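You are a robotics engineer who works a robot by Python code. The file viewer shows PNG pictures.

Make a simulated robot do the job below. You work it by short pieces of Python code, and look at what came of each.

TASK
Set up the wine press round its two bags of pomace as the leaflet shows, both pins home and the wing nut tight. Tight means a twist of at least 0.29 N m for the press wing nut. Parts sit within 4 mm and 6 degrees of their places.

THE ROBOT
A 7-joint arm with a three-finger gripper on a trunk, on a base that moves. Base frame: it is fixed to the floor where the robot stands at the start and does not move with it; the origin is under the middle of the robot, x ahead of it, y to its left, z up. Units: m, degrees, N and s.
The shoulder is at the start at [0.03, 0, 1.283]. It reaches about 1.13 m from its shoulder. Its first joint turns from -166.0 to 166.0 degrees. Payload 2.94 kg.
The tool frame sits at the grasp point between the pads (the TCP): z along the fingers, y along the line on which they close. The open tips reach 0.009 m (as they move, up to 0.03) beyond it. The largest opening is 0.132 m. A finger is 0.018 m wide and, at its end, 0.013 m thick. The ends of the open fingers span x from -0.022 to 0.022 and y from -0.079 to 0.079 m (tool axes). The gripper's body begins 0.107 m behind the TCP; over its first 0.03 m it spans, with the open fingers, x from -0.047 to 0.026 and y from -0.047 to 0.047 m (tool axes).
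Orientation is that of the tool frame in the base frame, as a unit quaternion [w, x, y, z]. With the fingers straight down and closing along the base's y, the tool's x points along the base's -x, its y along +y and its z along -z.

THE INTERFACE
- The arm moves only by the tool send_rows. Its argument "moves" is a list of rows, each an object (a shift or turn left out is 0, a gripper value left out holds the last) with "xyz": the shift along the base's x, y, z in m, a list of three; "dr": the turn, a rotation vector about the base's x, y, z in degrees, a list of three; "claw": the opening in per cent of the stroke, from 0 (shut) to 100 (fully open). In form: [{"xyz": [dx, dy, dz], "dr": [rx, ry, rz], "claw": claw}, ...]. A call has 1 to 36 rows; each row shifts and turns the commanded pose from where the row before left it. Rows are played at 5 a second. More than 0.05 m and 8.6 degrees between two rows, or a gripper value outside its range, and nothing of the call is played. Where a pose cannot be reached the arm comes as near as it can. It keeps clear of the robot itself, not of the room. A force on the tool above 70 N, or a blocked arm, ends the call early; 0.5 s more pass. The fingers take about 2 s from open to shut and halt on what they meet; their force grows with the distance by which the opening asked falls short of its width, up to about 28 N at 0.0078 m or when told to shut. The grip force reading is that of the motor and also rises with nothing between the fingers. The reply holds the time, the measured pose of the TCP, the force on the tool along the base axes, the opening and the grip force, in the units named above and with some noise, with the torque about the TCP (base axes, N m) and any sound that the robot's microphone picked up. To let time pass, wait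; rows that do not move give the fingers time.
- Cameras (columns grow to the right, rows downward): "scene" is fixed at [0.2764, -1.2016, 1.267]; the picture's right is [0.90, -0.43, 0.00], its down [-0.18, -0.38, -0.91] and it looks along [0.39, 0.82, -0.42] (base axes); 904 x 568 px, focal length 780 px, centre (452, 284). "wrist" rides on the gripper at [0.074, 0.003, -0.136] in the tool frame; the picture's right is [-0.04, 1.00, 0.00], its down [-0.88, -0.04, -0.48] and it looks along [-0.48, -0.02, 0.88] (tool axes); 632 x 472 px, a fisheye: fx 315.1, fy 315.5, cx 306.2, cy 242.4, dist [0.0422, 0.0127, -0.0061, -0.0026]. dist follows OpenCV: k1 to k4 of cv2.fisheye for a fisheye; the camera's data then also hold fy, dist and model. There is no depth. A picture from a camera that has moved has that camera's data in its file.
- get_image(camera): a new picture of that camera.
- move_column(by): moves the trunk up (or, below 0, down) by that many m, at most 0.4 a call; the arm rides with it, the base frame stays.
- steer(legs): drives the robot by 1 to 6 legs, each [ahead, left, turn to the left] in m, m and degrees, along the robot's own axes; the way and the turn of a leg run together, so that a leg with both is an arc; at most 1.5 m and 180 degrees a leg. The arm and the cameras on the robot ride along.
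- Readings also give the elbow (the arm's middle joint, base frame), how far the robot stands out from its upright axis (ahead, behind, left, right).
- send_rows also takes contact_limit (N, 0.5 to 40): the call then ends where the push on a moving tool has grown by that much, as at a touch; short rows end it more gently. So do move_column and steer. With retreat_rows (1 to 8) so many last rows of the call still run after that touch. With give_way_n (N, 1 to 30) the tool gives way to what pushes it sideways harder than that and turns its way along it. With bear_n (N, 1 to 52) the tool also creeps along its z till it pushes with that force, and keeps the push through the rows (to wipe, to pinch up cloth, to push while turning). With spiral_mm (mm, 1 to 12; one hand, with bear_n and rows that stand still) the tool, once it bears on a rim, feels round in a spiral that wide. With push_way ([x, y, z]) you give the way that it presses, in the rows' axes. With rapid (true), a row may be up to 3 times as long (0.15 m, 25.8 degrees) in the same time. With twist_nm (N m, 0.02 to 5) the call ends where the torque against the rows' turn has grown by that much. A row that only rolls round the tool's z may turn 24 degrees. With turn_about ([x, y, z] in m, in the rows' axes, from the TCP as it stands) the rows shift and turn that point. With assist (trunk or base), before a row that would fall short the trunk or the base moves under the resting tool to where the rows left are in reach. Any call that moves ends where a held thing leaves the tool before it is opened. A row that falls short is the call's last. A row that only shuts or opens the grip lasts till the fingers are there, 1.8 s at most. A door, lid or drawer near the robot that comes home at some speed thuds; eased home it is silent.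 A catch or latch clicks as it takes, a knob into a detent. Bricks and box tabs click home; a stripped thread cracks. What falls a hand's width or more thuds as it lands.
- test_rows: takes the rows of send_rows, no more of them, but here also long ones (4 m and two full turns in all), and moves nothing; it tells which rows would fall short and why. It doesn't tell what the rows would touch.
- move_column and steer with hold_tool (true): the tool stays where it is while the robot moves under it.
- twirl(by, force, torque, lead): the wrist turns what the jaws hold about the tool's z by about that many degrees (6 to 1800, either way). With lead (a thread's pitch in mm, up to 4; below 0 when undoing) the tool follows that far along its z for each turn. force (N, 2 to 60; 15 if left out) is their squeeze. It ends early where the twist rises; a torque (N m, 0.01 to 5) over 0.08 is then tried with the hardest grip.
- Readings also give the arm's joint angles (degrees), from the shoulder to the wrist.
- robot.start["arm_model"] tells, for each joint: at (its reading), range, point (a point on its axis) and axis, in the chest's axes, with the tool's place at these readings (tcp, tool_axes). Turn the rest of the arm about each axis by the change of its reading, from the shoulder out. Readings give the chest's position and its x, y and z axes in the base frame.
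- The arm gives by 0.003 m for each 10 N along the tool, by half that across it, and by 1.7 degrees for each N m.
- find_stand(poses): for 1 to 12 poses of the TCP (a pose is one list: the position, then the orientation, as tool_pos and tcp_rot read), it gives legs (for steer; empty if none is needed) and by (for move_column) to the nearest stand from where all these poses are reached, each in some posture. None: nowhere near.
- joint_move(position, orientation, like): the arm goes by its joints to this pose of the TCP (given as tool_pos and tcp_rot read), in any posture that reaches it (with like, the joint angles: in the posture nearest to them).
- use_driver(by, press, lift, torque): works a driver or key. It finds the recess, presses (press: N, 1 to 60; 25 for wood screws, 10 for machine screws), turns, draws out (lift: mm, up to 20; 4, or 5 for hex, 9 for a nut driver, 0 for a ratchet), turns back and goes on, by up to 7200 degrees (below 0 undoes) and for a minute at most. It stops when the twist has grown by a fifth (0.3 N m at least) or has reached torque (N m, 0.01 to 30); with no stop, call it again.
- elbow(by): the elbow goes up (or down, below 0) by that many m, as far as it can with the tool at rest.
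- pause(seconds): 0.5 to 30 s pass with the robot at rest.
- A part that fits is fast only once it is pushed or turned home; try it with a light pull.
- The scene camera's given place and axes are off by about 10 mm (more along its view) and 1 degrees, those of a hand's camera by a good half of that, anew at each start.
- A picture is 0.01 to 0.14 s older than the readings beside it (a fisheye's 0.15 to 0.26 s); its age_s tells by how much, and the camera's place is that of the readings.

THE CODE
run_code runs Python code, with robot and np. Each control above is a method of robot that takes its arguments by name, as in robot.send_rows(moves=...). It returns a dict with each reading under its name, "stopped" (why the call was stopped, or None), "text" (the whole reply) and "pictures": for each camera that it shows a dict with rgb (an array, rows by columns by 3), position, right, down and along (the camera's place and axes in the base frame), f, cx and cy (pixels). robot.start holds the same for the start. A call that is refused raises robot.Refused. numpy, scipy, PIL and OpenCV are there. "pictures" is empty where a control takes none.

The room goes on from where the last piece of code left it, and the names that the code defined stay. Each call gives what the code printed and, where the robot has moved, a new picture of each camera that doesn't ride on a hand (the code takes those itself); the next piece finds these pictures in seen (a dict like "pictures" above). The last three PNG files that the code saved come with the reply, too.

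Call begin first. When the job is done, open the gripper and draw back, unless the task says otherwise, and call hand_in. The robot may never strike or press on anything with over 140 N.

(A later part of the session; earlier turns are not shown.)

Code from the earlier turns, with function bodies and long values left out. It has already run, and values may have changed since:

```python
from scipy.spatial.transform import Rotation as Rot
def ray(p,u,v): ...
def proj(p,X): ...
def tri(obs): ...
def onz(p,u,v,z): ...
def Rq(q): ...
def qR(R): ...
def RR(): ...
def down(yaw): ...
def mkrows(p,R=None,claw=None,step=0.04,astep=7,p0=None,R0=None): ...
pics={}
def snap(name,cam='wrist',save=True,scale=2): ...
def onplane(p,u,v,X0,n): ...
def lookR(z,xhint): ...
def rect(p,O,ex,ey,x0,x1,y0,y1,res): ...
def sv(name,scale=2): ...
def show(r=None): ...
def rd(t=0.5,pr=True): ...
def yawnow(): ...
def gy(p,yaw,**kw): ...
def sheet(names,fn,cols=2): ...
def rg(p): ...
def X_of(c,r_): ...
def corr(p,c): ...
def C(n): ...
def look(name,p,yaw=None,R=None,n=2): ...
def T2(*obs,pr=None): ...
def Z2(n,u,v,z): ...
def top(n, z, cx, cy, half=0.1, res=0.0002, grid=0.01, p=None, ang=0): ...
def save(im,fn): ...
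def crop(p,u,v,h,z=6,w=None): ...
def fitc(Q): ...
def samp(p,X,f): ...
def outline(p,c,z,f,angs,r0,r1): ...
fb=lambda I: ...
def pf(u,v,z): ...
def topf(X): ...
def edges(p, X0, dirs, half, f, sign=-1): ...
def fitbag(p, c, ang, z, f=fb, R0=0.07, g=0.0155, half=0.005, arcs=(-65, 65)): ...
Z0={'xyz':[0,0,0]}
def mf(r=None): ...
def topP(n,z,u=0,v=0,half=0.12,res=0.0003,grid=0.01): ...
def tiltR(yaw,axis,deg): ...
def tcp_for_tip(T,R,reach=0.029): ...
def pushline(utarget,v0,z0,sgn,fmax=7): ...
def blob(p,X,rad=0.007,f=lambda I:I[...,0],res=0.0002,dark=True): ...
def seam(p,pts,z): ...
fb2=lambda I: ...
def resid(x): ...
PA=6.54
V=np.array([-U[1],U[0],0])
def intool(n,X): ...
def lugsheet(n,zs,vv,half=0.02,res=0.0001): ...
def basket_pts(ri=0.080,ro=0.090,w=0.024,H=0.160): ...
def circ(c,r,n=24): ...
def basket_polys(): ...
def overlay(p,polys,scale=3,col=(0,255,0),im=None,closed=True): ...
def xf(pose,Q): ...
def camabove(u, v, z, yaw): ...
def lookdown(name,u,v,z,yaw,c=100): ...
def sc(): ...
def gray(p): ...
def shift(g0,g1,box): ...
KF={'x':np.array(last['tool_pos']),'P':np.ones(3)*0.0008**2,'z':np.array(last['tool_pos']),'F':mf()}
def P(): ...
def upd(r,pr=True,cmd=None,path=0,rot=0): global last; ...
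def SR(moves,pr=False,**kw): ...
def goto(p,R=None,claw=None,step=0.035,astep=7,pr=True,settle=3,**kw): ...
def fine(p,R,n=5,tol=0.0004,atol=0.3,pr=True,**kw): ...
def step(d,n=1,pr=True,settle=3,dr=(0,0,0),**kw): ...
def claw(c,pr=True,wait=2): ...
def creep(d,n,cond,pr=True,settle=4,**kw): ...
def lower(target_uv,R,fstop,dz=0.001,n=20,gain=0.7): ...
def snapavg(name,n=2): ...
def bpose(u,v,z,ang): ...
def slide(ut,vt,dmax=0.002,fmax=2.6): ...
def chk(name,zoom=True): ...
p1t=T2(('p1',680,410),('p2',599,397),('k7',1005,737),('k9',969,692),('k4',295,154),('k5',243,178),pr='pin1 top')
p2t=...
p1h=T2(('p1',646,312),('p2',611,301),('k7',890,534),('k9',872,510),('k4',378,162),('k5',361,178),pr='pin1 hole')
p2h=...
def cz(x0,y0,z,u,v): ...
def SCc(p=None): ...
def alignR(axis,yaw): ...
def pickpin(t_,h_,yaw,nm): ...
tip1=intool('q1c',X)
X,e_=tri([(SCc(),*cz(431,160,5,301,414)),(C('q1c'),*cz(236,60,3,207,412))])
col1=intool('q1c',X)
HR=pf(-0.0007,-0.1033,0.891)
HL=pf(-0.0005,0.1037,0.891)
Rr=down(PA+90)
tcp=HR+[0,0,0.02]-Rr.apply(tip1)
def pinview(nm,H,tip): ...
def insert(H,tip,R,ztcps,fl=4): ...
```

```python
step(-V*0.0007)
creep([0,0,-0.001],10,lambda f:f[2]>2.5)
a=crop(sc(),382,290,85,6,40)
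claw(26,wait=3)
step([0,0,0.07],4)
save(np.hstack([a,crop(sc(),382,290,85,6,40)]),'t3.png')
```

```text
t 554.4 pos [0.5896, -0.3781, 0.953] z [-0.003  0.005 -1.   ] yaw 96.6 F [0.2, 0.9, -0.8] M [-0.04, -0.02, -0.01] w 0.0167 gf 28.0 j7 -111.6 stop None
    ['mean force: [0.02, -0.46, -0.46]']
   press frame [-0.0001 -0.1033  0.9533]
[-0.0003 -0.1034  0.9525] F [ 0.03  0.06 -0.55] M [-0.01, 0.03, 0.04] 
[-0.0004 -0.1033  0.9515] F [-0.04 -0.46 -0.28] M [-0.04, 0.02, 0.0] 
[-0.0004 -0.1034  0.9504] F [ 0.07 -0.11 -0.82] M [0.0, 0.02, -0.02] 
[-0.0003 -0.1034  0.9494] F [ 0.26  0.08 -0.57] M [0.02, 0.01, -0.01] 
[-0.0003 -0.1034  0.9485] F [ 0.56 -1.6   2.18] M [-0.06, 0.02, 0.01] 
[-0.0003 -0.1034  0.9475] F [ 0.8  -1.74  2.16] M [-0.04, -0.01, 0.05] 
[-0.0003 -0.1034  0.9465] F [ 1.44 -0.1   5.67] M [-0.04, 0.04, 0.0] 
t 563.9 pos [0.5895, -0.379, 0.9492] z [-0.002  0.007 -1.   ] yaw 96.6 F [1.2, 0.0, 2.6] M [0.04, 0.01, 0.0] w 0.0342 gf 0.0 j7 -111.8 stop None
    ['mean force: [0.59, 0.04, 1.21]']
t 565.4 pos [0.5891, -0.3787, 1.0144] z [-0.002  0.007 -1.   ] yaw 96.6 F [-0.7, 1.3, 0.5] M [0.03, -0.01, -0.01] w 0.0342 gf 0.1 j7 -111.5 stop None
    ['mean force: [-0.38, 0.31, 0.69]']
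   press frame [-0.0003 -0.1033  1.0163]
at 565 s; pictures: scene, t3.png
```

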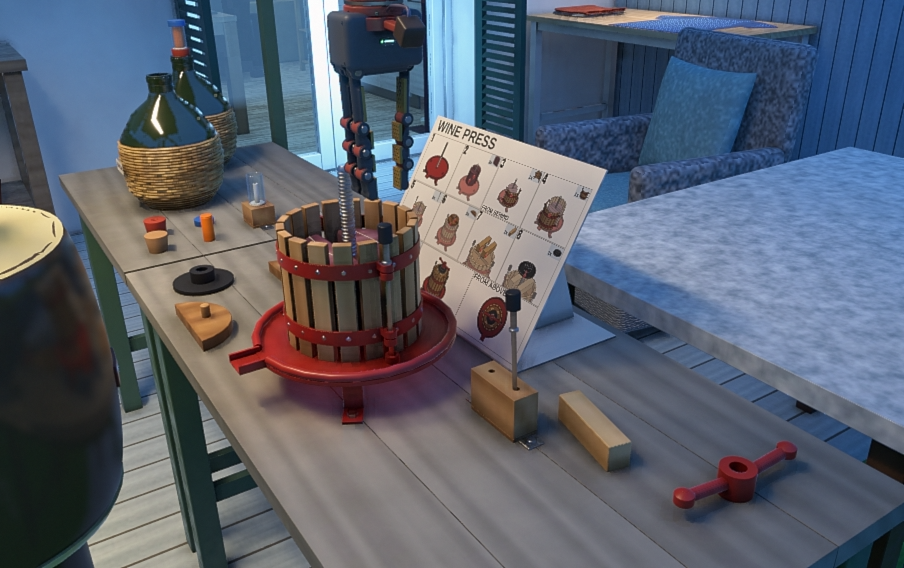

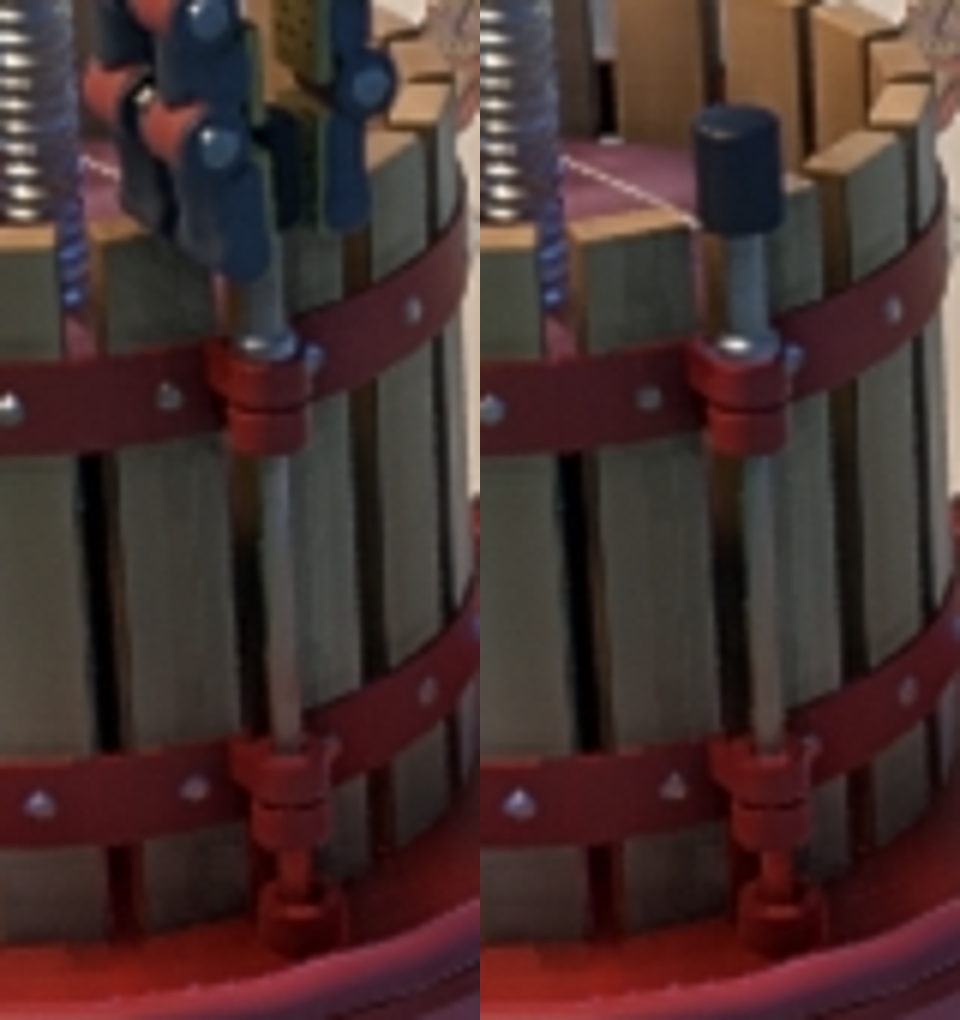

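```python
goto([0.66,-0.46,1.0],down(96.5),pr=False)
ax=(p2t-p2h)/np.linalg.norm(p2t-p2h)
pickpin(p2t+0.002*ax,p2h,96.5,'q2')
```

```text
t 574.2 pos [0.6904, -0.5057, 0.893] z [ 0.037 -0.028 -0.999] yaw 96.6 F [-0.7, -0.5, 0.3] M [0.02, 0.01, 0.01] w 0.0372 gf 0.0 j7 -118.8 stop None
    ['mean force: [0.08, 0.08, -0.44]']
   est err mm [ 0.1 -0.  -0.3] sd [0.5 0.5 0.5] press frame [ 0.0853 -0.2407  0.8939]
t 576.2 pos [0.6902, -0.505, 0.8944] z [ 0.04  -0.025 -0.999] yaw 96.5 F [0.9, -0.2, -0.1] M [0.02, -0.05, 0.01] w 0.0173 gf 27.9 j7 -118.9 stop None
    ['mean force: [0.05, -0.03, -0.17]']
t 577.7 pos [0.695, -0.5089, 0.8979] z [-0.003 -0.003 -1.   ] yaw 96.5 F [-0.4, -0.3, -0.4] M [-0.01, -0.04, -0.04] w 0.0173 gf 27.8 j7 -119.4 stop None
    ['mean force: [0.35, -0.06, -0.38]']
t 581.9 pos [0.6955, -0.5079, 0.9811] z [ 0.003  0.003 -1.   ] yaw 96.6 F [0.1, -0.6, -0.5] M [-0.03, -0.01, 0.02] w 0.0173 gf 27.6 j7 -119.9 stop None
    ['mean force: [-0.34, -0.08, -0.51]']
t 582.5 pos [0.6954, -0.5079, 0.9811] z [ 0.003  0.003 -1.   ] yaw 96.6 F [0.1, 0.6, -0.5] M [0.0, 0.01, -0.02] w 0.0173 gf 27.9 j7 -119.8 stop None
    ['mean force: [0.36, -0.03, -0.39]']
crop origin 457 174
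at 583 s; pictures: scene, t.png, t3.png
```

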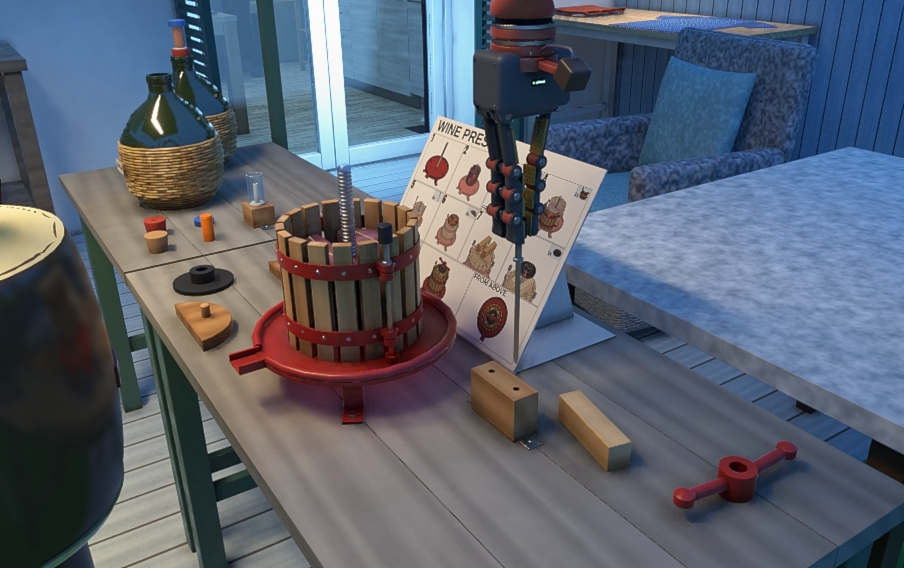

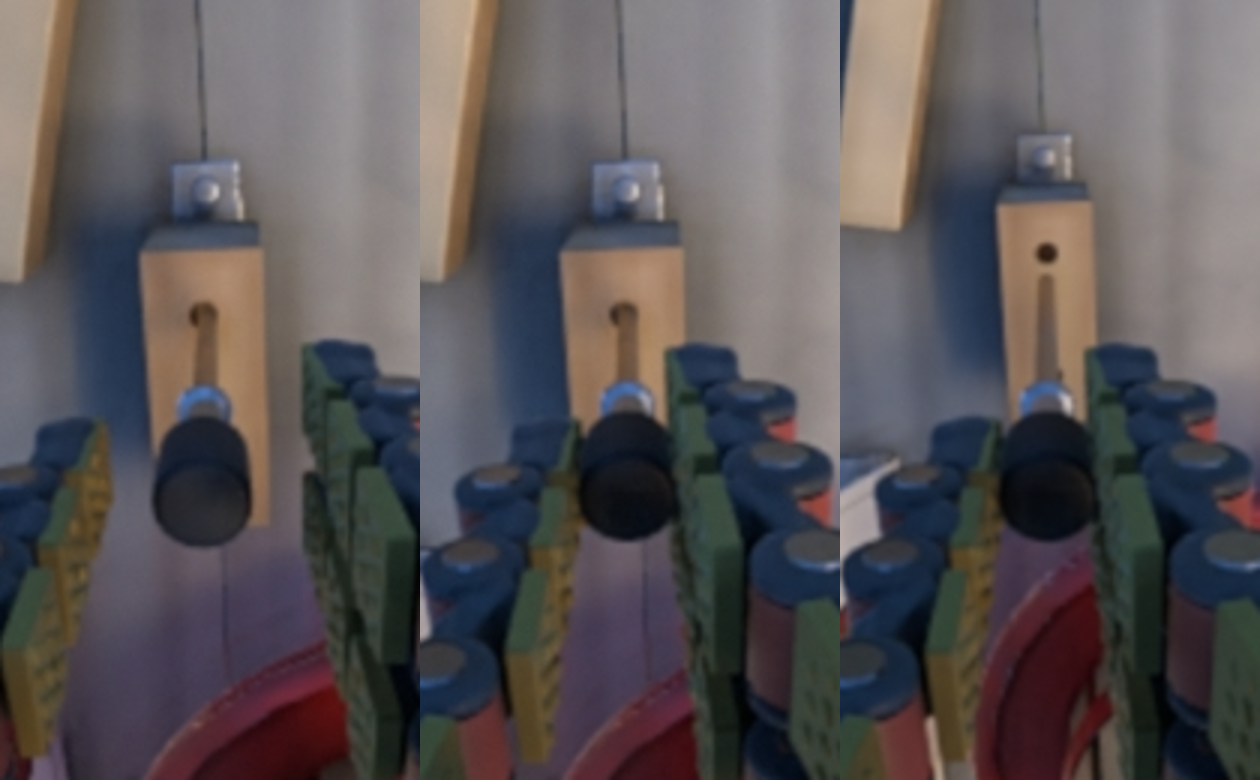

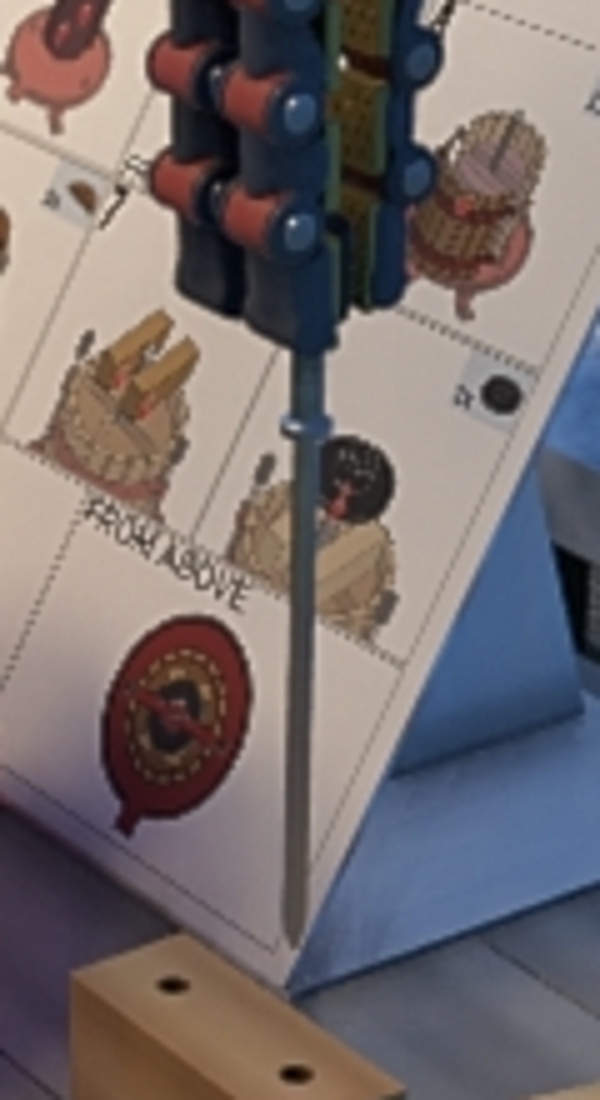

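```python
X,e_=tri([(SCc(),*cz(457,174,5,293,946)),(C('q2c'),*cz(236,60,3,206,273))]);tip2=intool('q2c',X);print(X,e_,tip2)
X,e_=tri([(SCc(),*cz(457,174,5,306,426)),(C('q2c'),*cz(236,60,3,207,402))]);col2=intool('q2c',X);print(X,e_,col2)
Rl=down(PA-90)
goto([0.68,-0.50,1.22],down(96.5),pr=False)
goto(pf(0.02,-0.05,1.22),down(6),pr=False,settle=0)
lookdown('q2e',0,0.104,1.22,PA-90,c=0)
tcp=HL+[0,0,0.02]-Rl.apply(tip2)
goto(np.r_[tcp[:2],1.2],Rl,pr=False)
goto(tcp+[0,0,0.015],Rl,step=0.02,pr=False);fine(tcp-[0,0,0.013],Rl,atol=0.2);rd(0.7,False)
pinview('q2d',HL,tip2)
save(lugsheet('q2e',[0.891,0.801,0.7655],0.104),'t2.png')
```

```text
[ 0.6942 -0.5091  0.7908] [0.0005 0.0005] [0.0008 0.0016 0.1913]
[ 0.694  -0.5093  0.9236] [0.0002 0.0002] [0.0006 0.0014 0.0585]
q2e cam [-0.0006  0.1018  1.3571]
t 603.3 pos [0.5639, -0.174, 1.0902] z [-0.004  0.004 -1.   ] yaw -83.7 F [-0.5, -0.9, -0.2] M [0.0, -0.04, -0.01] w 0.0173 gf 27.5 j7 93.0 stop None
    ['mean force: [0.09, -0.1, -0.44]']
   est err mm [-0.   0.   0.2] sd [0.4 0.4 0.4] press frame [-0.0021  0.103   1.0895]
tip est [-0.0013  0.1046  0.8982]
at 604 s; pictures: scene, t.png, t2.png
```

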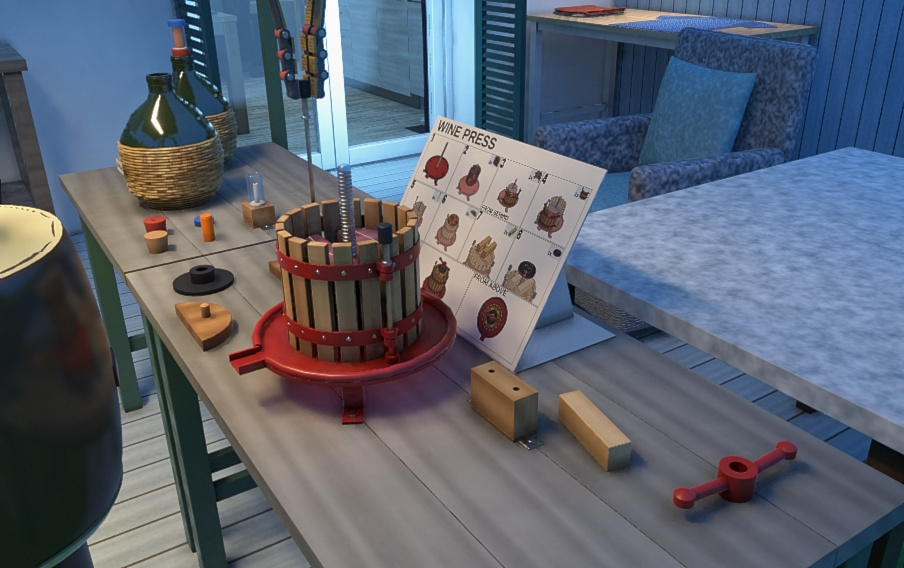

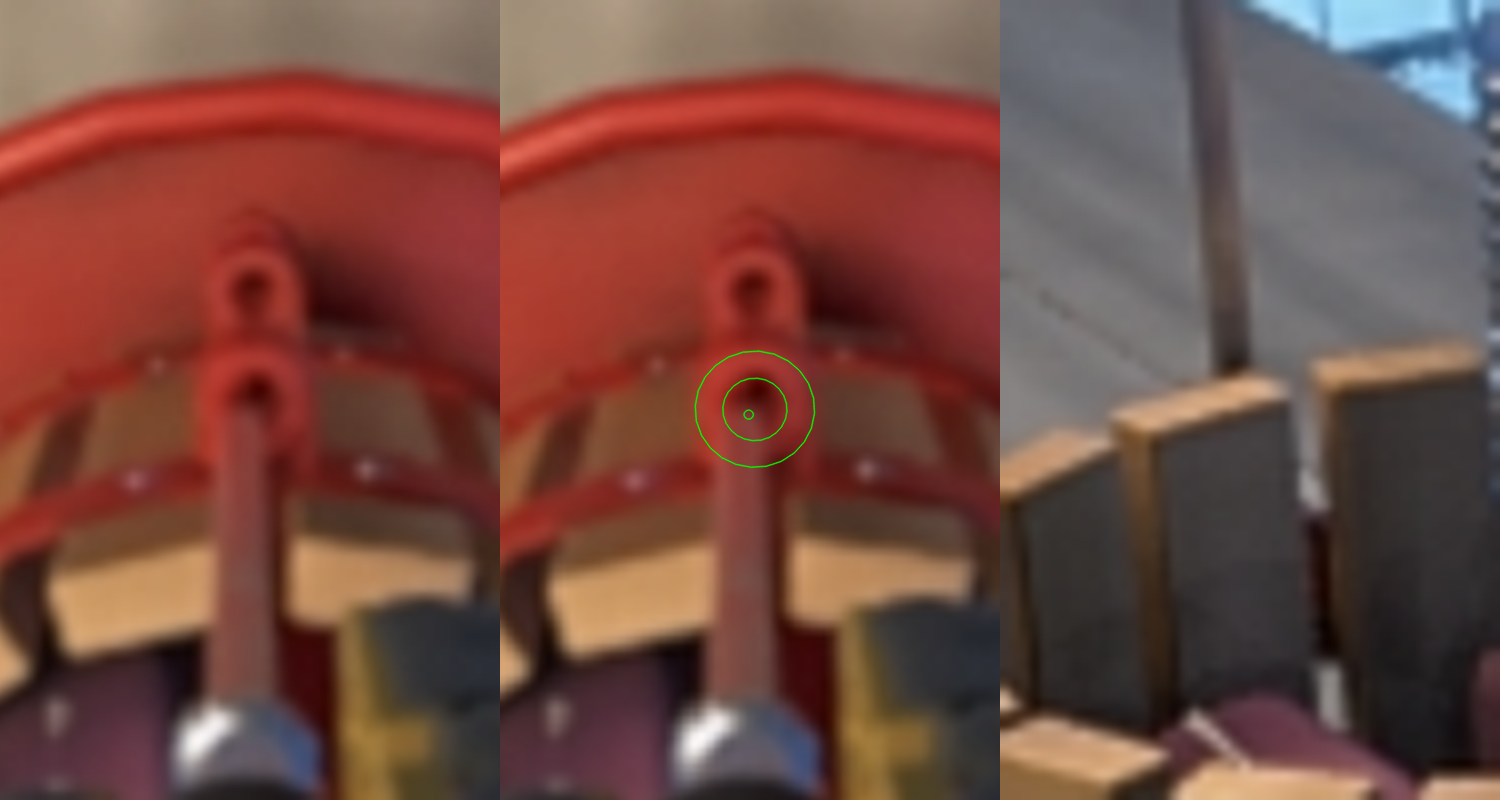

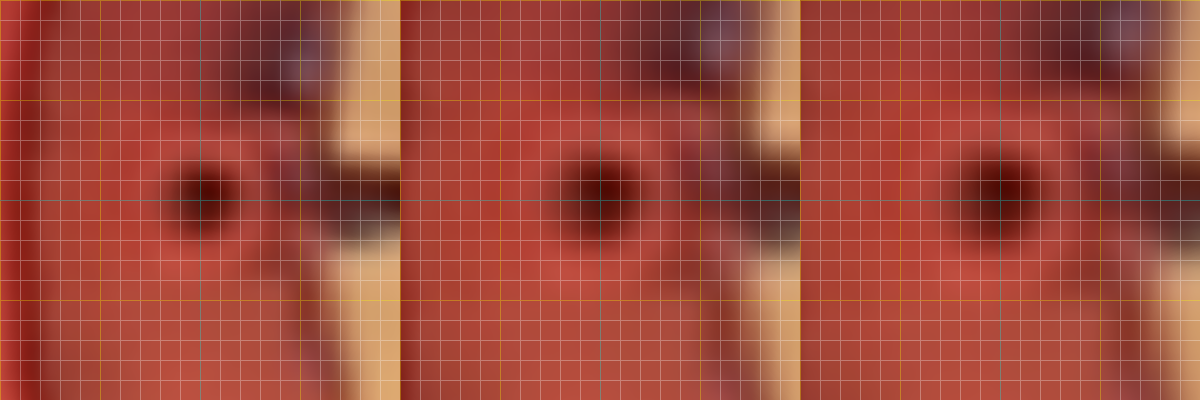

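```python
HL=pf(0.0005,0.1040,0.891)
insert(HL,tip2,Rl,[1.087,1.074,1.05,1.003,0.982,0.964,0.956])
snapavg('q2f');save(crop(pics['q2f'],306,190,100,5,70),'t.png')
```

```text
[-0.0009  0.1033  1.0873] [ 0.07 -0.31 -0.37] [0.02, 0.0, -0.03] [-0.0015  0.0013 -1.    ]
[-0.0009  0.1032  1.0741] [ 0.28  0.21 -0.66] [0.01, 0.02, 0.01] [-0.0025 -0.0058 -1.    ]
[-0.0009  0.1028  1.0497] [-0.04 -0.38 -0.73] [0.0, 0.02, 0.0] [ 0.0098  0.002  -0.9999]
[-0.001   0.1032  1.0029] [ 0.58  0.22 -0.22] [0.02, -0.1, -0.02] [-0.0056 -0.0003 -1.    ]
[-0.0015  0.103   0.9816] [ 0.64  0.77 -0.39] [0.09, -0.07, 0.0] [ 0.0013  0.0015 -1.    ]
[-0.0009  0.1034  0.9639] [-0.25  0.3  -0.34] [0.06, 0.03, 0.0] [ 0.  0. -1.]
[-0.0012  0.103   0.9558] [-0.37  0.05 -0.35] [0.02, -0.01, -0.01] [ 0.0015 -0.0013 -1.    ]
at 617 s; pictures: scene, t.png
```

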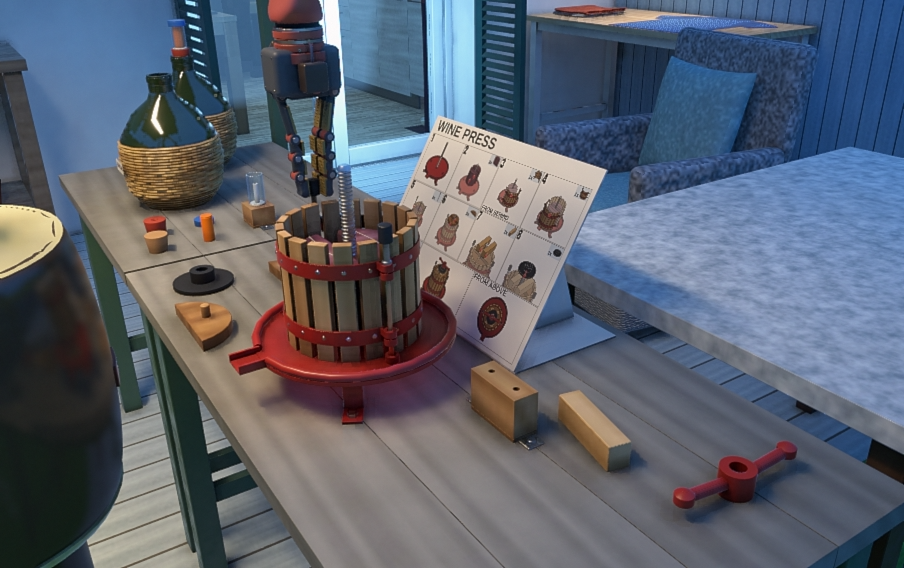

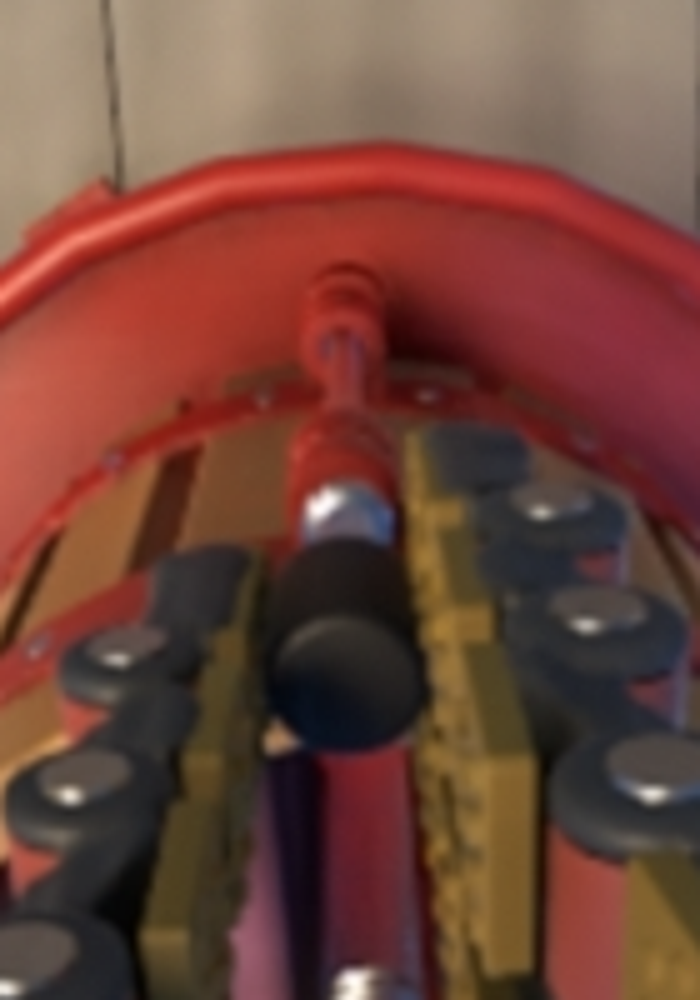

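```python
creep([0,0,-0.001],10,lambda f:f[2]>2)
claw(26,wait=3)
step([0,0,0.08],4,pr=False)
goto(pf(0,0.17,0.99),Rl,claw=70,pr=False)
goto(pf(0,0.20,0.90),Rl,pr=False);rd(0.7);snapavg('q2g');sv('q2g')
```

```text
[-0.0009  0.1034  0.9549] F [ 0.02  0.02 -0.29] M [-0.03, 0.04, 0.01] 
[-0.0006  0.1033  0.9543] F [ 0.04 -0.11 -0.52] M [0.03, -0.03, 0.0] 
[-0.0005  0.1033  0.9532] F [-0.45  0.54 -0.51] M [0.02, 0.01, 0.0] 
[-0.0005  0.1032  0.9521] F [-0.23  0.24 -0.14] M [0.02, 0.01, -0.01] 
[-0.0005  0.1032  0.9511] F [-0.11 -0.07 -0.11] M [-0.01, 0.01, -0.01] 
[-0.0005  0.1032  0.9501] F [-0.32  0.72  1.61] M [0.06, 0.02, 0.01] 
[-0.0005  0.1032  0.9491] F [-0.98  1.38  3.94] M [0.08, 0.08, 0.02] 
t 626.6 pos [0.5654, -0.1746, 0.9516] z [ 0.003  0.    -1.   ] yaw -83.4 F [0.6, -0.6, -0.5] M [-0.01, 0.0, -0.04] w 0.0339 gf 0.0 j7 92.5 stop None
    ['mean force: [0.02, -0.1, -0.23]']
t 631.8 pos [0.554, -0.0779, 0.8991] z [-0.003 -0.    -1.   ] yaw -83.4 F [-0.1, 0.1, 0.2] M [0.02, 0.01, -0.01] w 0.0919 gf 0.2 j7 103.3 stop None
    ['mean force: [-0.12, 0.04, -0.3]']
at 632 s; pictures: scene, q2g.png
```

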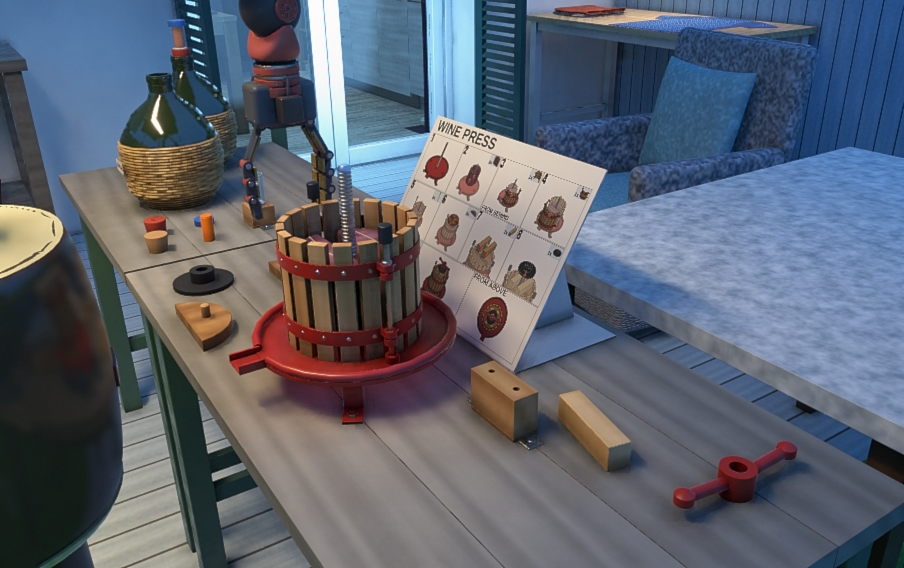

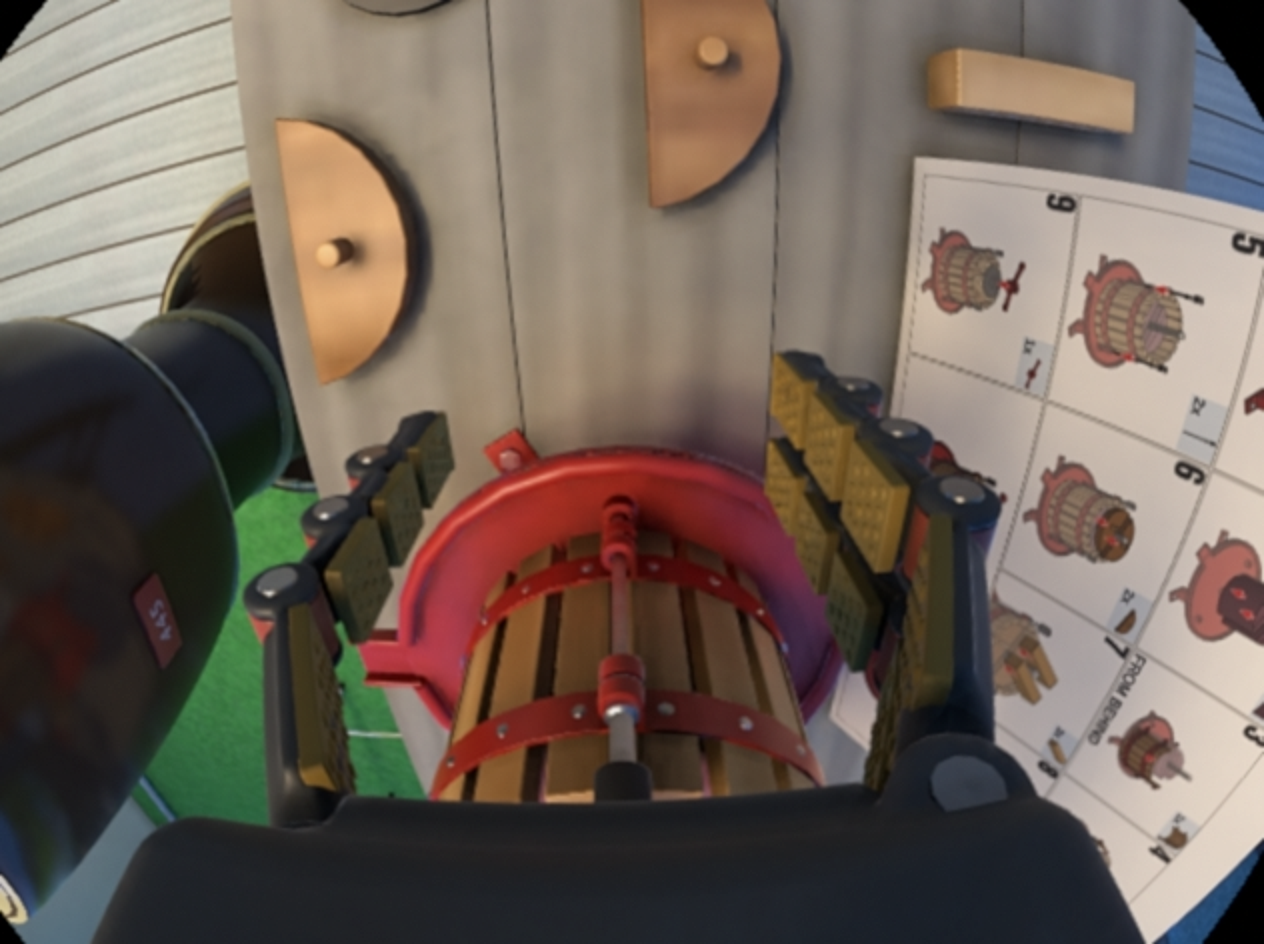

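```python
fw=lambda I:(I[...,0]-I[...,2])/(I.sum(-1)+60)+0.0008*I[...,0]
goto([0.58,0.03,0.90],down(7.2),claw=26,pr=False)
goto([0.61,0.053,0.80],down(7.2),pr=False)
fine([0.61,0.053,0.79],down(7.2),n=2);rd(0.7,False);snapavg('h1');sv('h1')
for n in ('h1','b2','b4'): fitbag(C(n),[0.552,0.046],7.2,0.7115,f=fw,R0=0.0755,g=0.011,half=0.004,arcs=(-78,78))
T2(('q2g',713,51),('b5',221,263),('b6',260,250),('b4',316,138),('b2',692,169),('b3',420,467),pr='knob2')
T2(('q2g',330,254),('b3',203,190),('b2',994,15),('k14',783,578),('b11',822,488),pr='knob1')
save(top('h1',0.7115,0.59,0.05,half=0.085,res=0.0002,ang=7.2),'t.png')
```

```text
t 640.1 pos [0.6095, 0.056, 0.7885] z [ 0.002  0.004 -1.   ] yaw 7.3 F [0.7, -0.3, 0.0] M [0.01, 0.01, -0.01] w 0.0344 gf 0.0 j7 22.4 stop None
    ['mean force: [-0.14, -0.25, 0.1]']
   est err mm [-0.1  0.8 -0.4] sd [0.5 0.5 0.5] press frame [0.0694 0.3241 0.7896]
centre [0.5527 0.047 ] R 0.0765 err 0.0013 ang 6.9 flat off 0.0096 thick 0.0669
centre [0.5528 0.0463] R 0.0754 err 0.0003 ang 7.3 flat off 0.0086 thick 0.0668
centre [0.5519 0.0463] R 0.0762 err 0.0003 ang 7.4 flat off 0.0098 thick 0.0664
knob2 [0.5916 0.0517 0.7318] [0.7 1.1 1.4 0.4 0.7 0.3]
knob1 [ 0.4131 -0.0515  0.7321] [0.9 0.5 0.7 1.9 1.8]
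at 641 s; pictures: scene, h1.png, t.png
```

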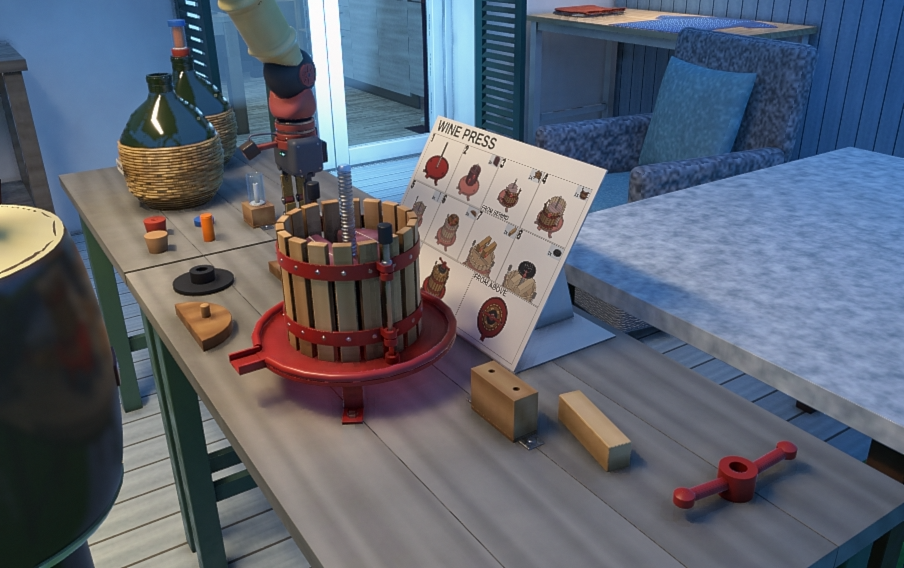

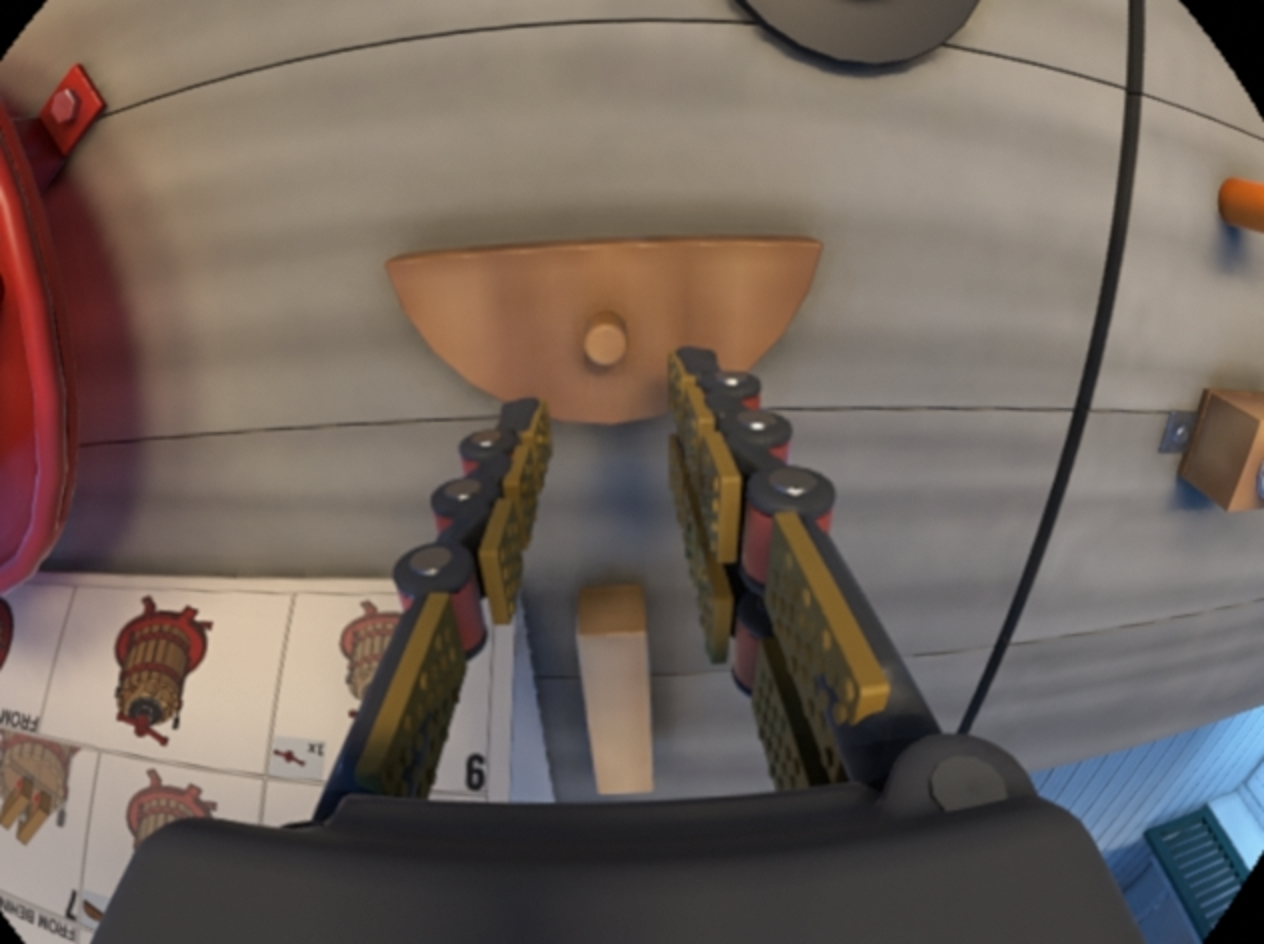

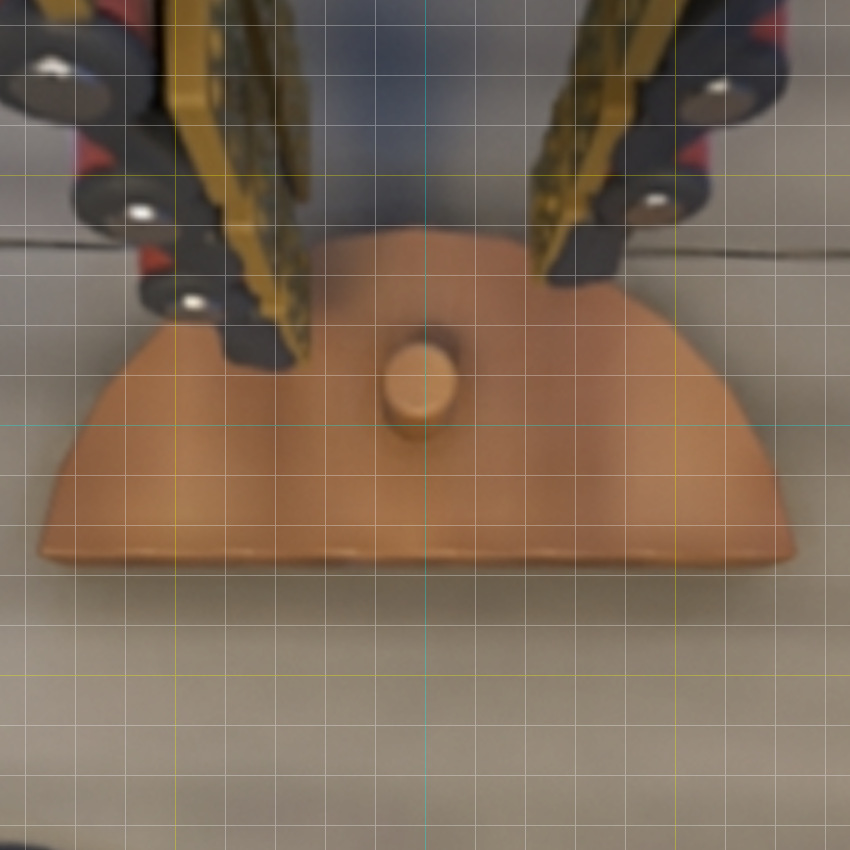

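```python
def plate_polys():
    a=np.linspace(-np.arccos(0.012/0.077),np.arccos(0.012/0.077),17)
    return [np.c_[0.077*np.cos(a),0.077*np.sin(a),0*a],circ([0.0415,0,0.019],0.0065)]
def pickknob(xy,yaw,nm):
    g=np.r_[xy,0.7455];Rg=down(yaw)
    goto(g+[0,0,0.025],Rg,claw=24,pr=False);fine(g+[0,0,0.022],Rg,n=3,pr=False)
    goto(g,Rg,contact_limit=4,pr=False);fine(g,Rg)
    claw(0,wait=4);gp=P();snapavg(nm+'a',1)
    step([0,0,0.03],4);rd(0.7);snapavg(nm,2)
    return gp
gp=pickknob([0.5920,0.0517],7.3,'h2')
ztop=0.7125+P()[2]-gp[2]
save(top('h2',ztop,P()[0],P()[1],half=0.085,res=0.0002,ang=yawnow(),grid=0.005),'t.png');sv('h2')
```

```text
t 645.9 pos [0.591, 0.0525, 0.75] z [ 0.  0. -1.] yaw 7.5 F [-0.9, 0.2, 0.3] M [-0.01, 0.05, -0.02] w 0.032 gf 0.0 j7 23.3 stop stopped in row 2: the force on the tool changed by as much as was asked; the commanded pose now lies on the row's line, as far along as the tool got
    ["stopped in row 2: the force on the tool changed by as much as was asked; the commanded pose now lies on the row's line, as far along as the tool got"]
t 651.6 pos [0.5894, 0.0518, 0.748] z [ 0.006  0.    -1.   ] yaw 7.2 F [7.0, -0.1, 54.2] M [-0.08, 0.07, 0.01] w 0.0323 gf 1.9 j7 23.9 stop None
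    ['mean force: [6.82, -0.77, 52.89]']
   est err mm [-1.9  0.1  2.3] sd [0.8 0.6 0.9] press frame [0.0495 0.3243 0.7478]
t 653.6 pos [0.5858, 0.0509, 0.7472] z [ 0.002  0.004 -1.   ] yaw 7.2 F [0.8, -2.7, 53.3] M [-0.11, 0.11, 0.05] w 0.0135 gf 27.7 j7 23.4 stop None
    ['mean force: [2.37, -2.46, 53.8]']
t 655.1 pos [0.5774, 0.0459, 0.7555] z [-0.01  -0.005 -1.   ] yaw 7.0 F [0.0, -0.9, -1.4] M [-0.02, -0.02, 0.01] w 0.0127 gf 28.3 j7 23.4 stop None
    ['mean force: [-0.05, -0.31, -0.61]']
   press frame [0.0364 0.32   0.7555]
t 655.8 pos [0.5774, 0.0459, 0.7553] z [-0.01  -0.005 -1.   ] yaw 7.0 F [-0.2, -0.4, -1.6] M [0.02, -0.01, 0.01] w 0.0127 gf 27.1 j7 23.4 stop None
    ['mean force: [0.08, 0.05, -0.98]']
at 656 s; pictures: scene, t.png, h2.png
```

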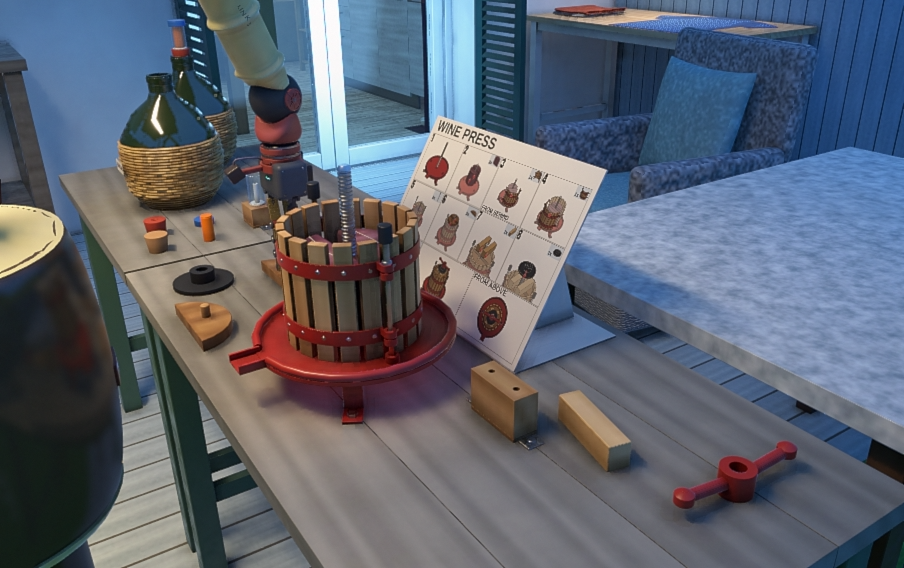

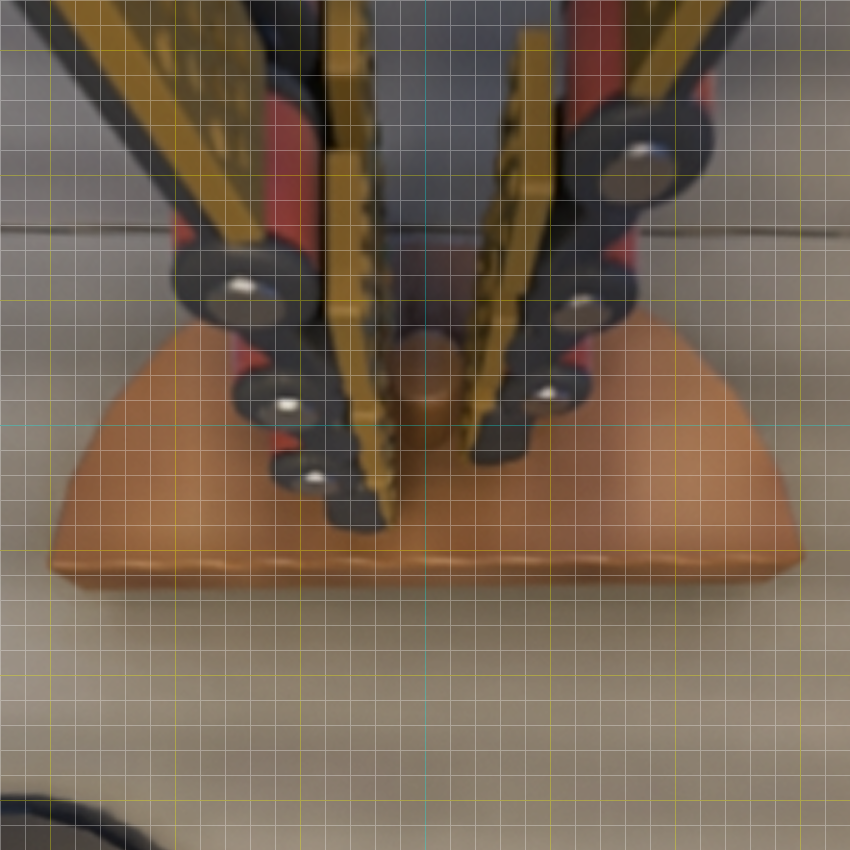

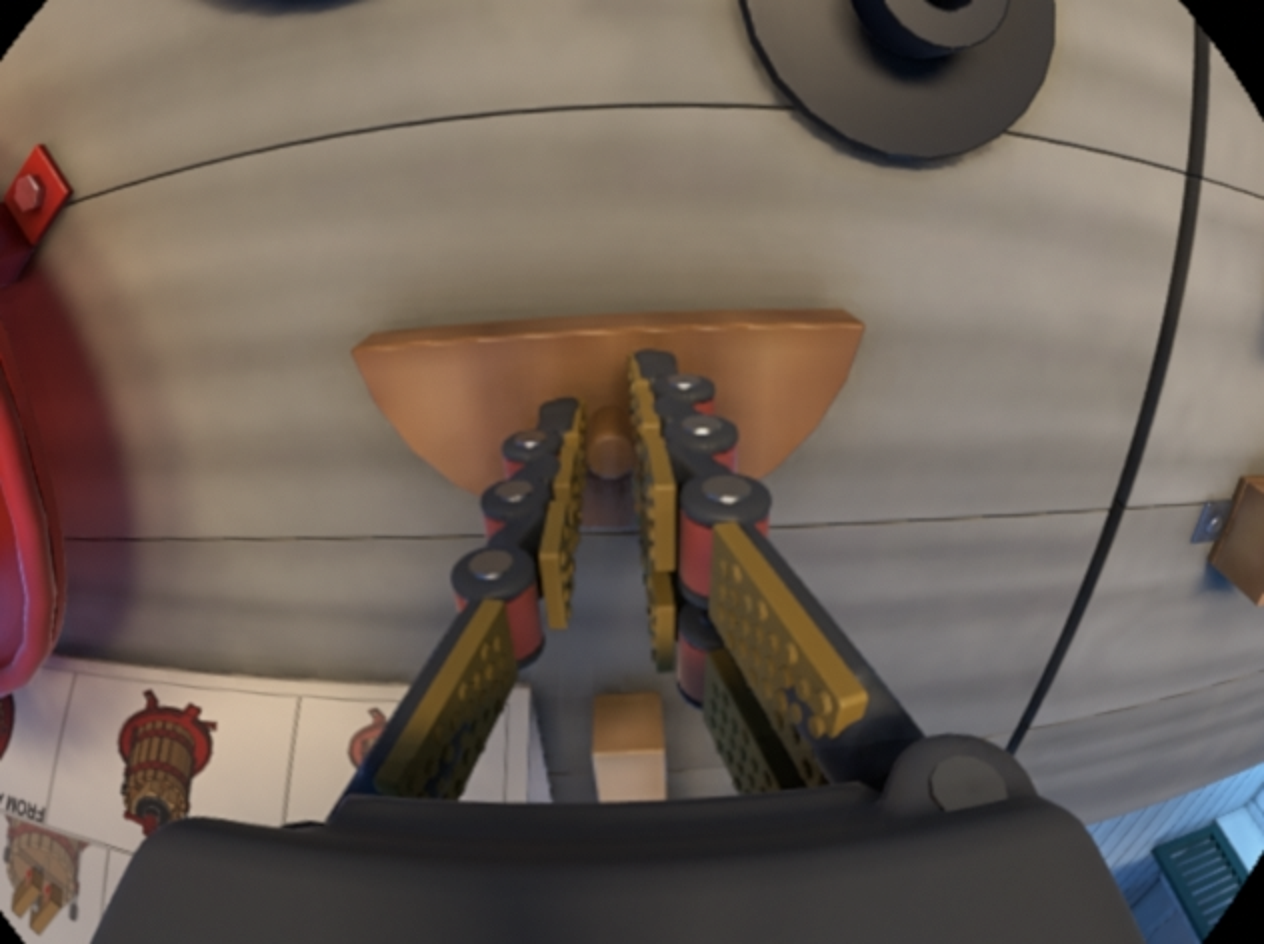

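```python
def fine(p,R,n=5,tol=0.0004,atol=0.3,pr=True,**kw):
    p=np.array(p,float);F0=mf()
    if np.linalg.norm(p-P())>0.004 or np.degrees((R*RR().inv()).magnitude())>2:
        r=goto(p,R,pr=False,**kw)
        if r['stopped']: n=0
    for i in range(n):
        if np.linalg.norm(mf()-F0)>3: print('CONTACT in fine',mf());break
        d=p-P();rv=(R*RR().inv()).as_rotvec(degrees=True)
        if np.linalg.norm(d)<tol and np.linalg.norm(rv)<atol: break
        r=SR([{'xyz':d.tolist(),'dr':(rv*0.6).tolist()}]+[Z0]*3,**kw)
        if r['stopped']: break
    if pr: show();print('   est err mm',np.round((P()-p)*1000,1),'sd',np.round(np.sqrt(KF['P'])*1000,1),'press frame',topf(P()))
Rh=down(PA-0.7)
goto([0.58,0.04,0.90],Rh,step=0.025,pr=False)
goto([0.59,0.0,1.08],Rh,step=0.025,pr=False)
goto(pf(0.06,0,1.08),Rh,step=0.025,pr=False)
goto(pf(0.05,0,1.0),Rh,step=0.015,pr=False)
fine(pf(0.0395,0,0.985),Rh);rd(0.7,False);snapavg('h3');sv('h3')
save(topP('h3',P()[2]-0.035,half=0.1,res=0.0002,grid=0.005),'t.png')
```

```text
t 669.4 pos [0.6176, -0.2723, 0.9841] z [ 0.002  0.    -1.   ] yaw 5.6 F [0.3, -0.5, -1.1] M [-0.01, 0.02, -0.01] w 0.0127 gf 27.9 j7 -8.0 stop None
    ['mean force: [-0.35, 0.0, -0.72]']
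   est err mm [ 0.1 -0.2 -0.2] sd [0.4 0.4 0.4] press frame [ 0.0396 -0.0002  0.9848]
at 670 s; pictures: scene, h3.png, t.png
```

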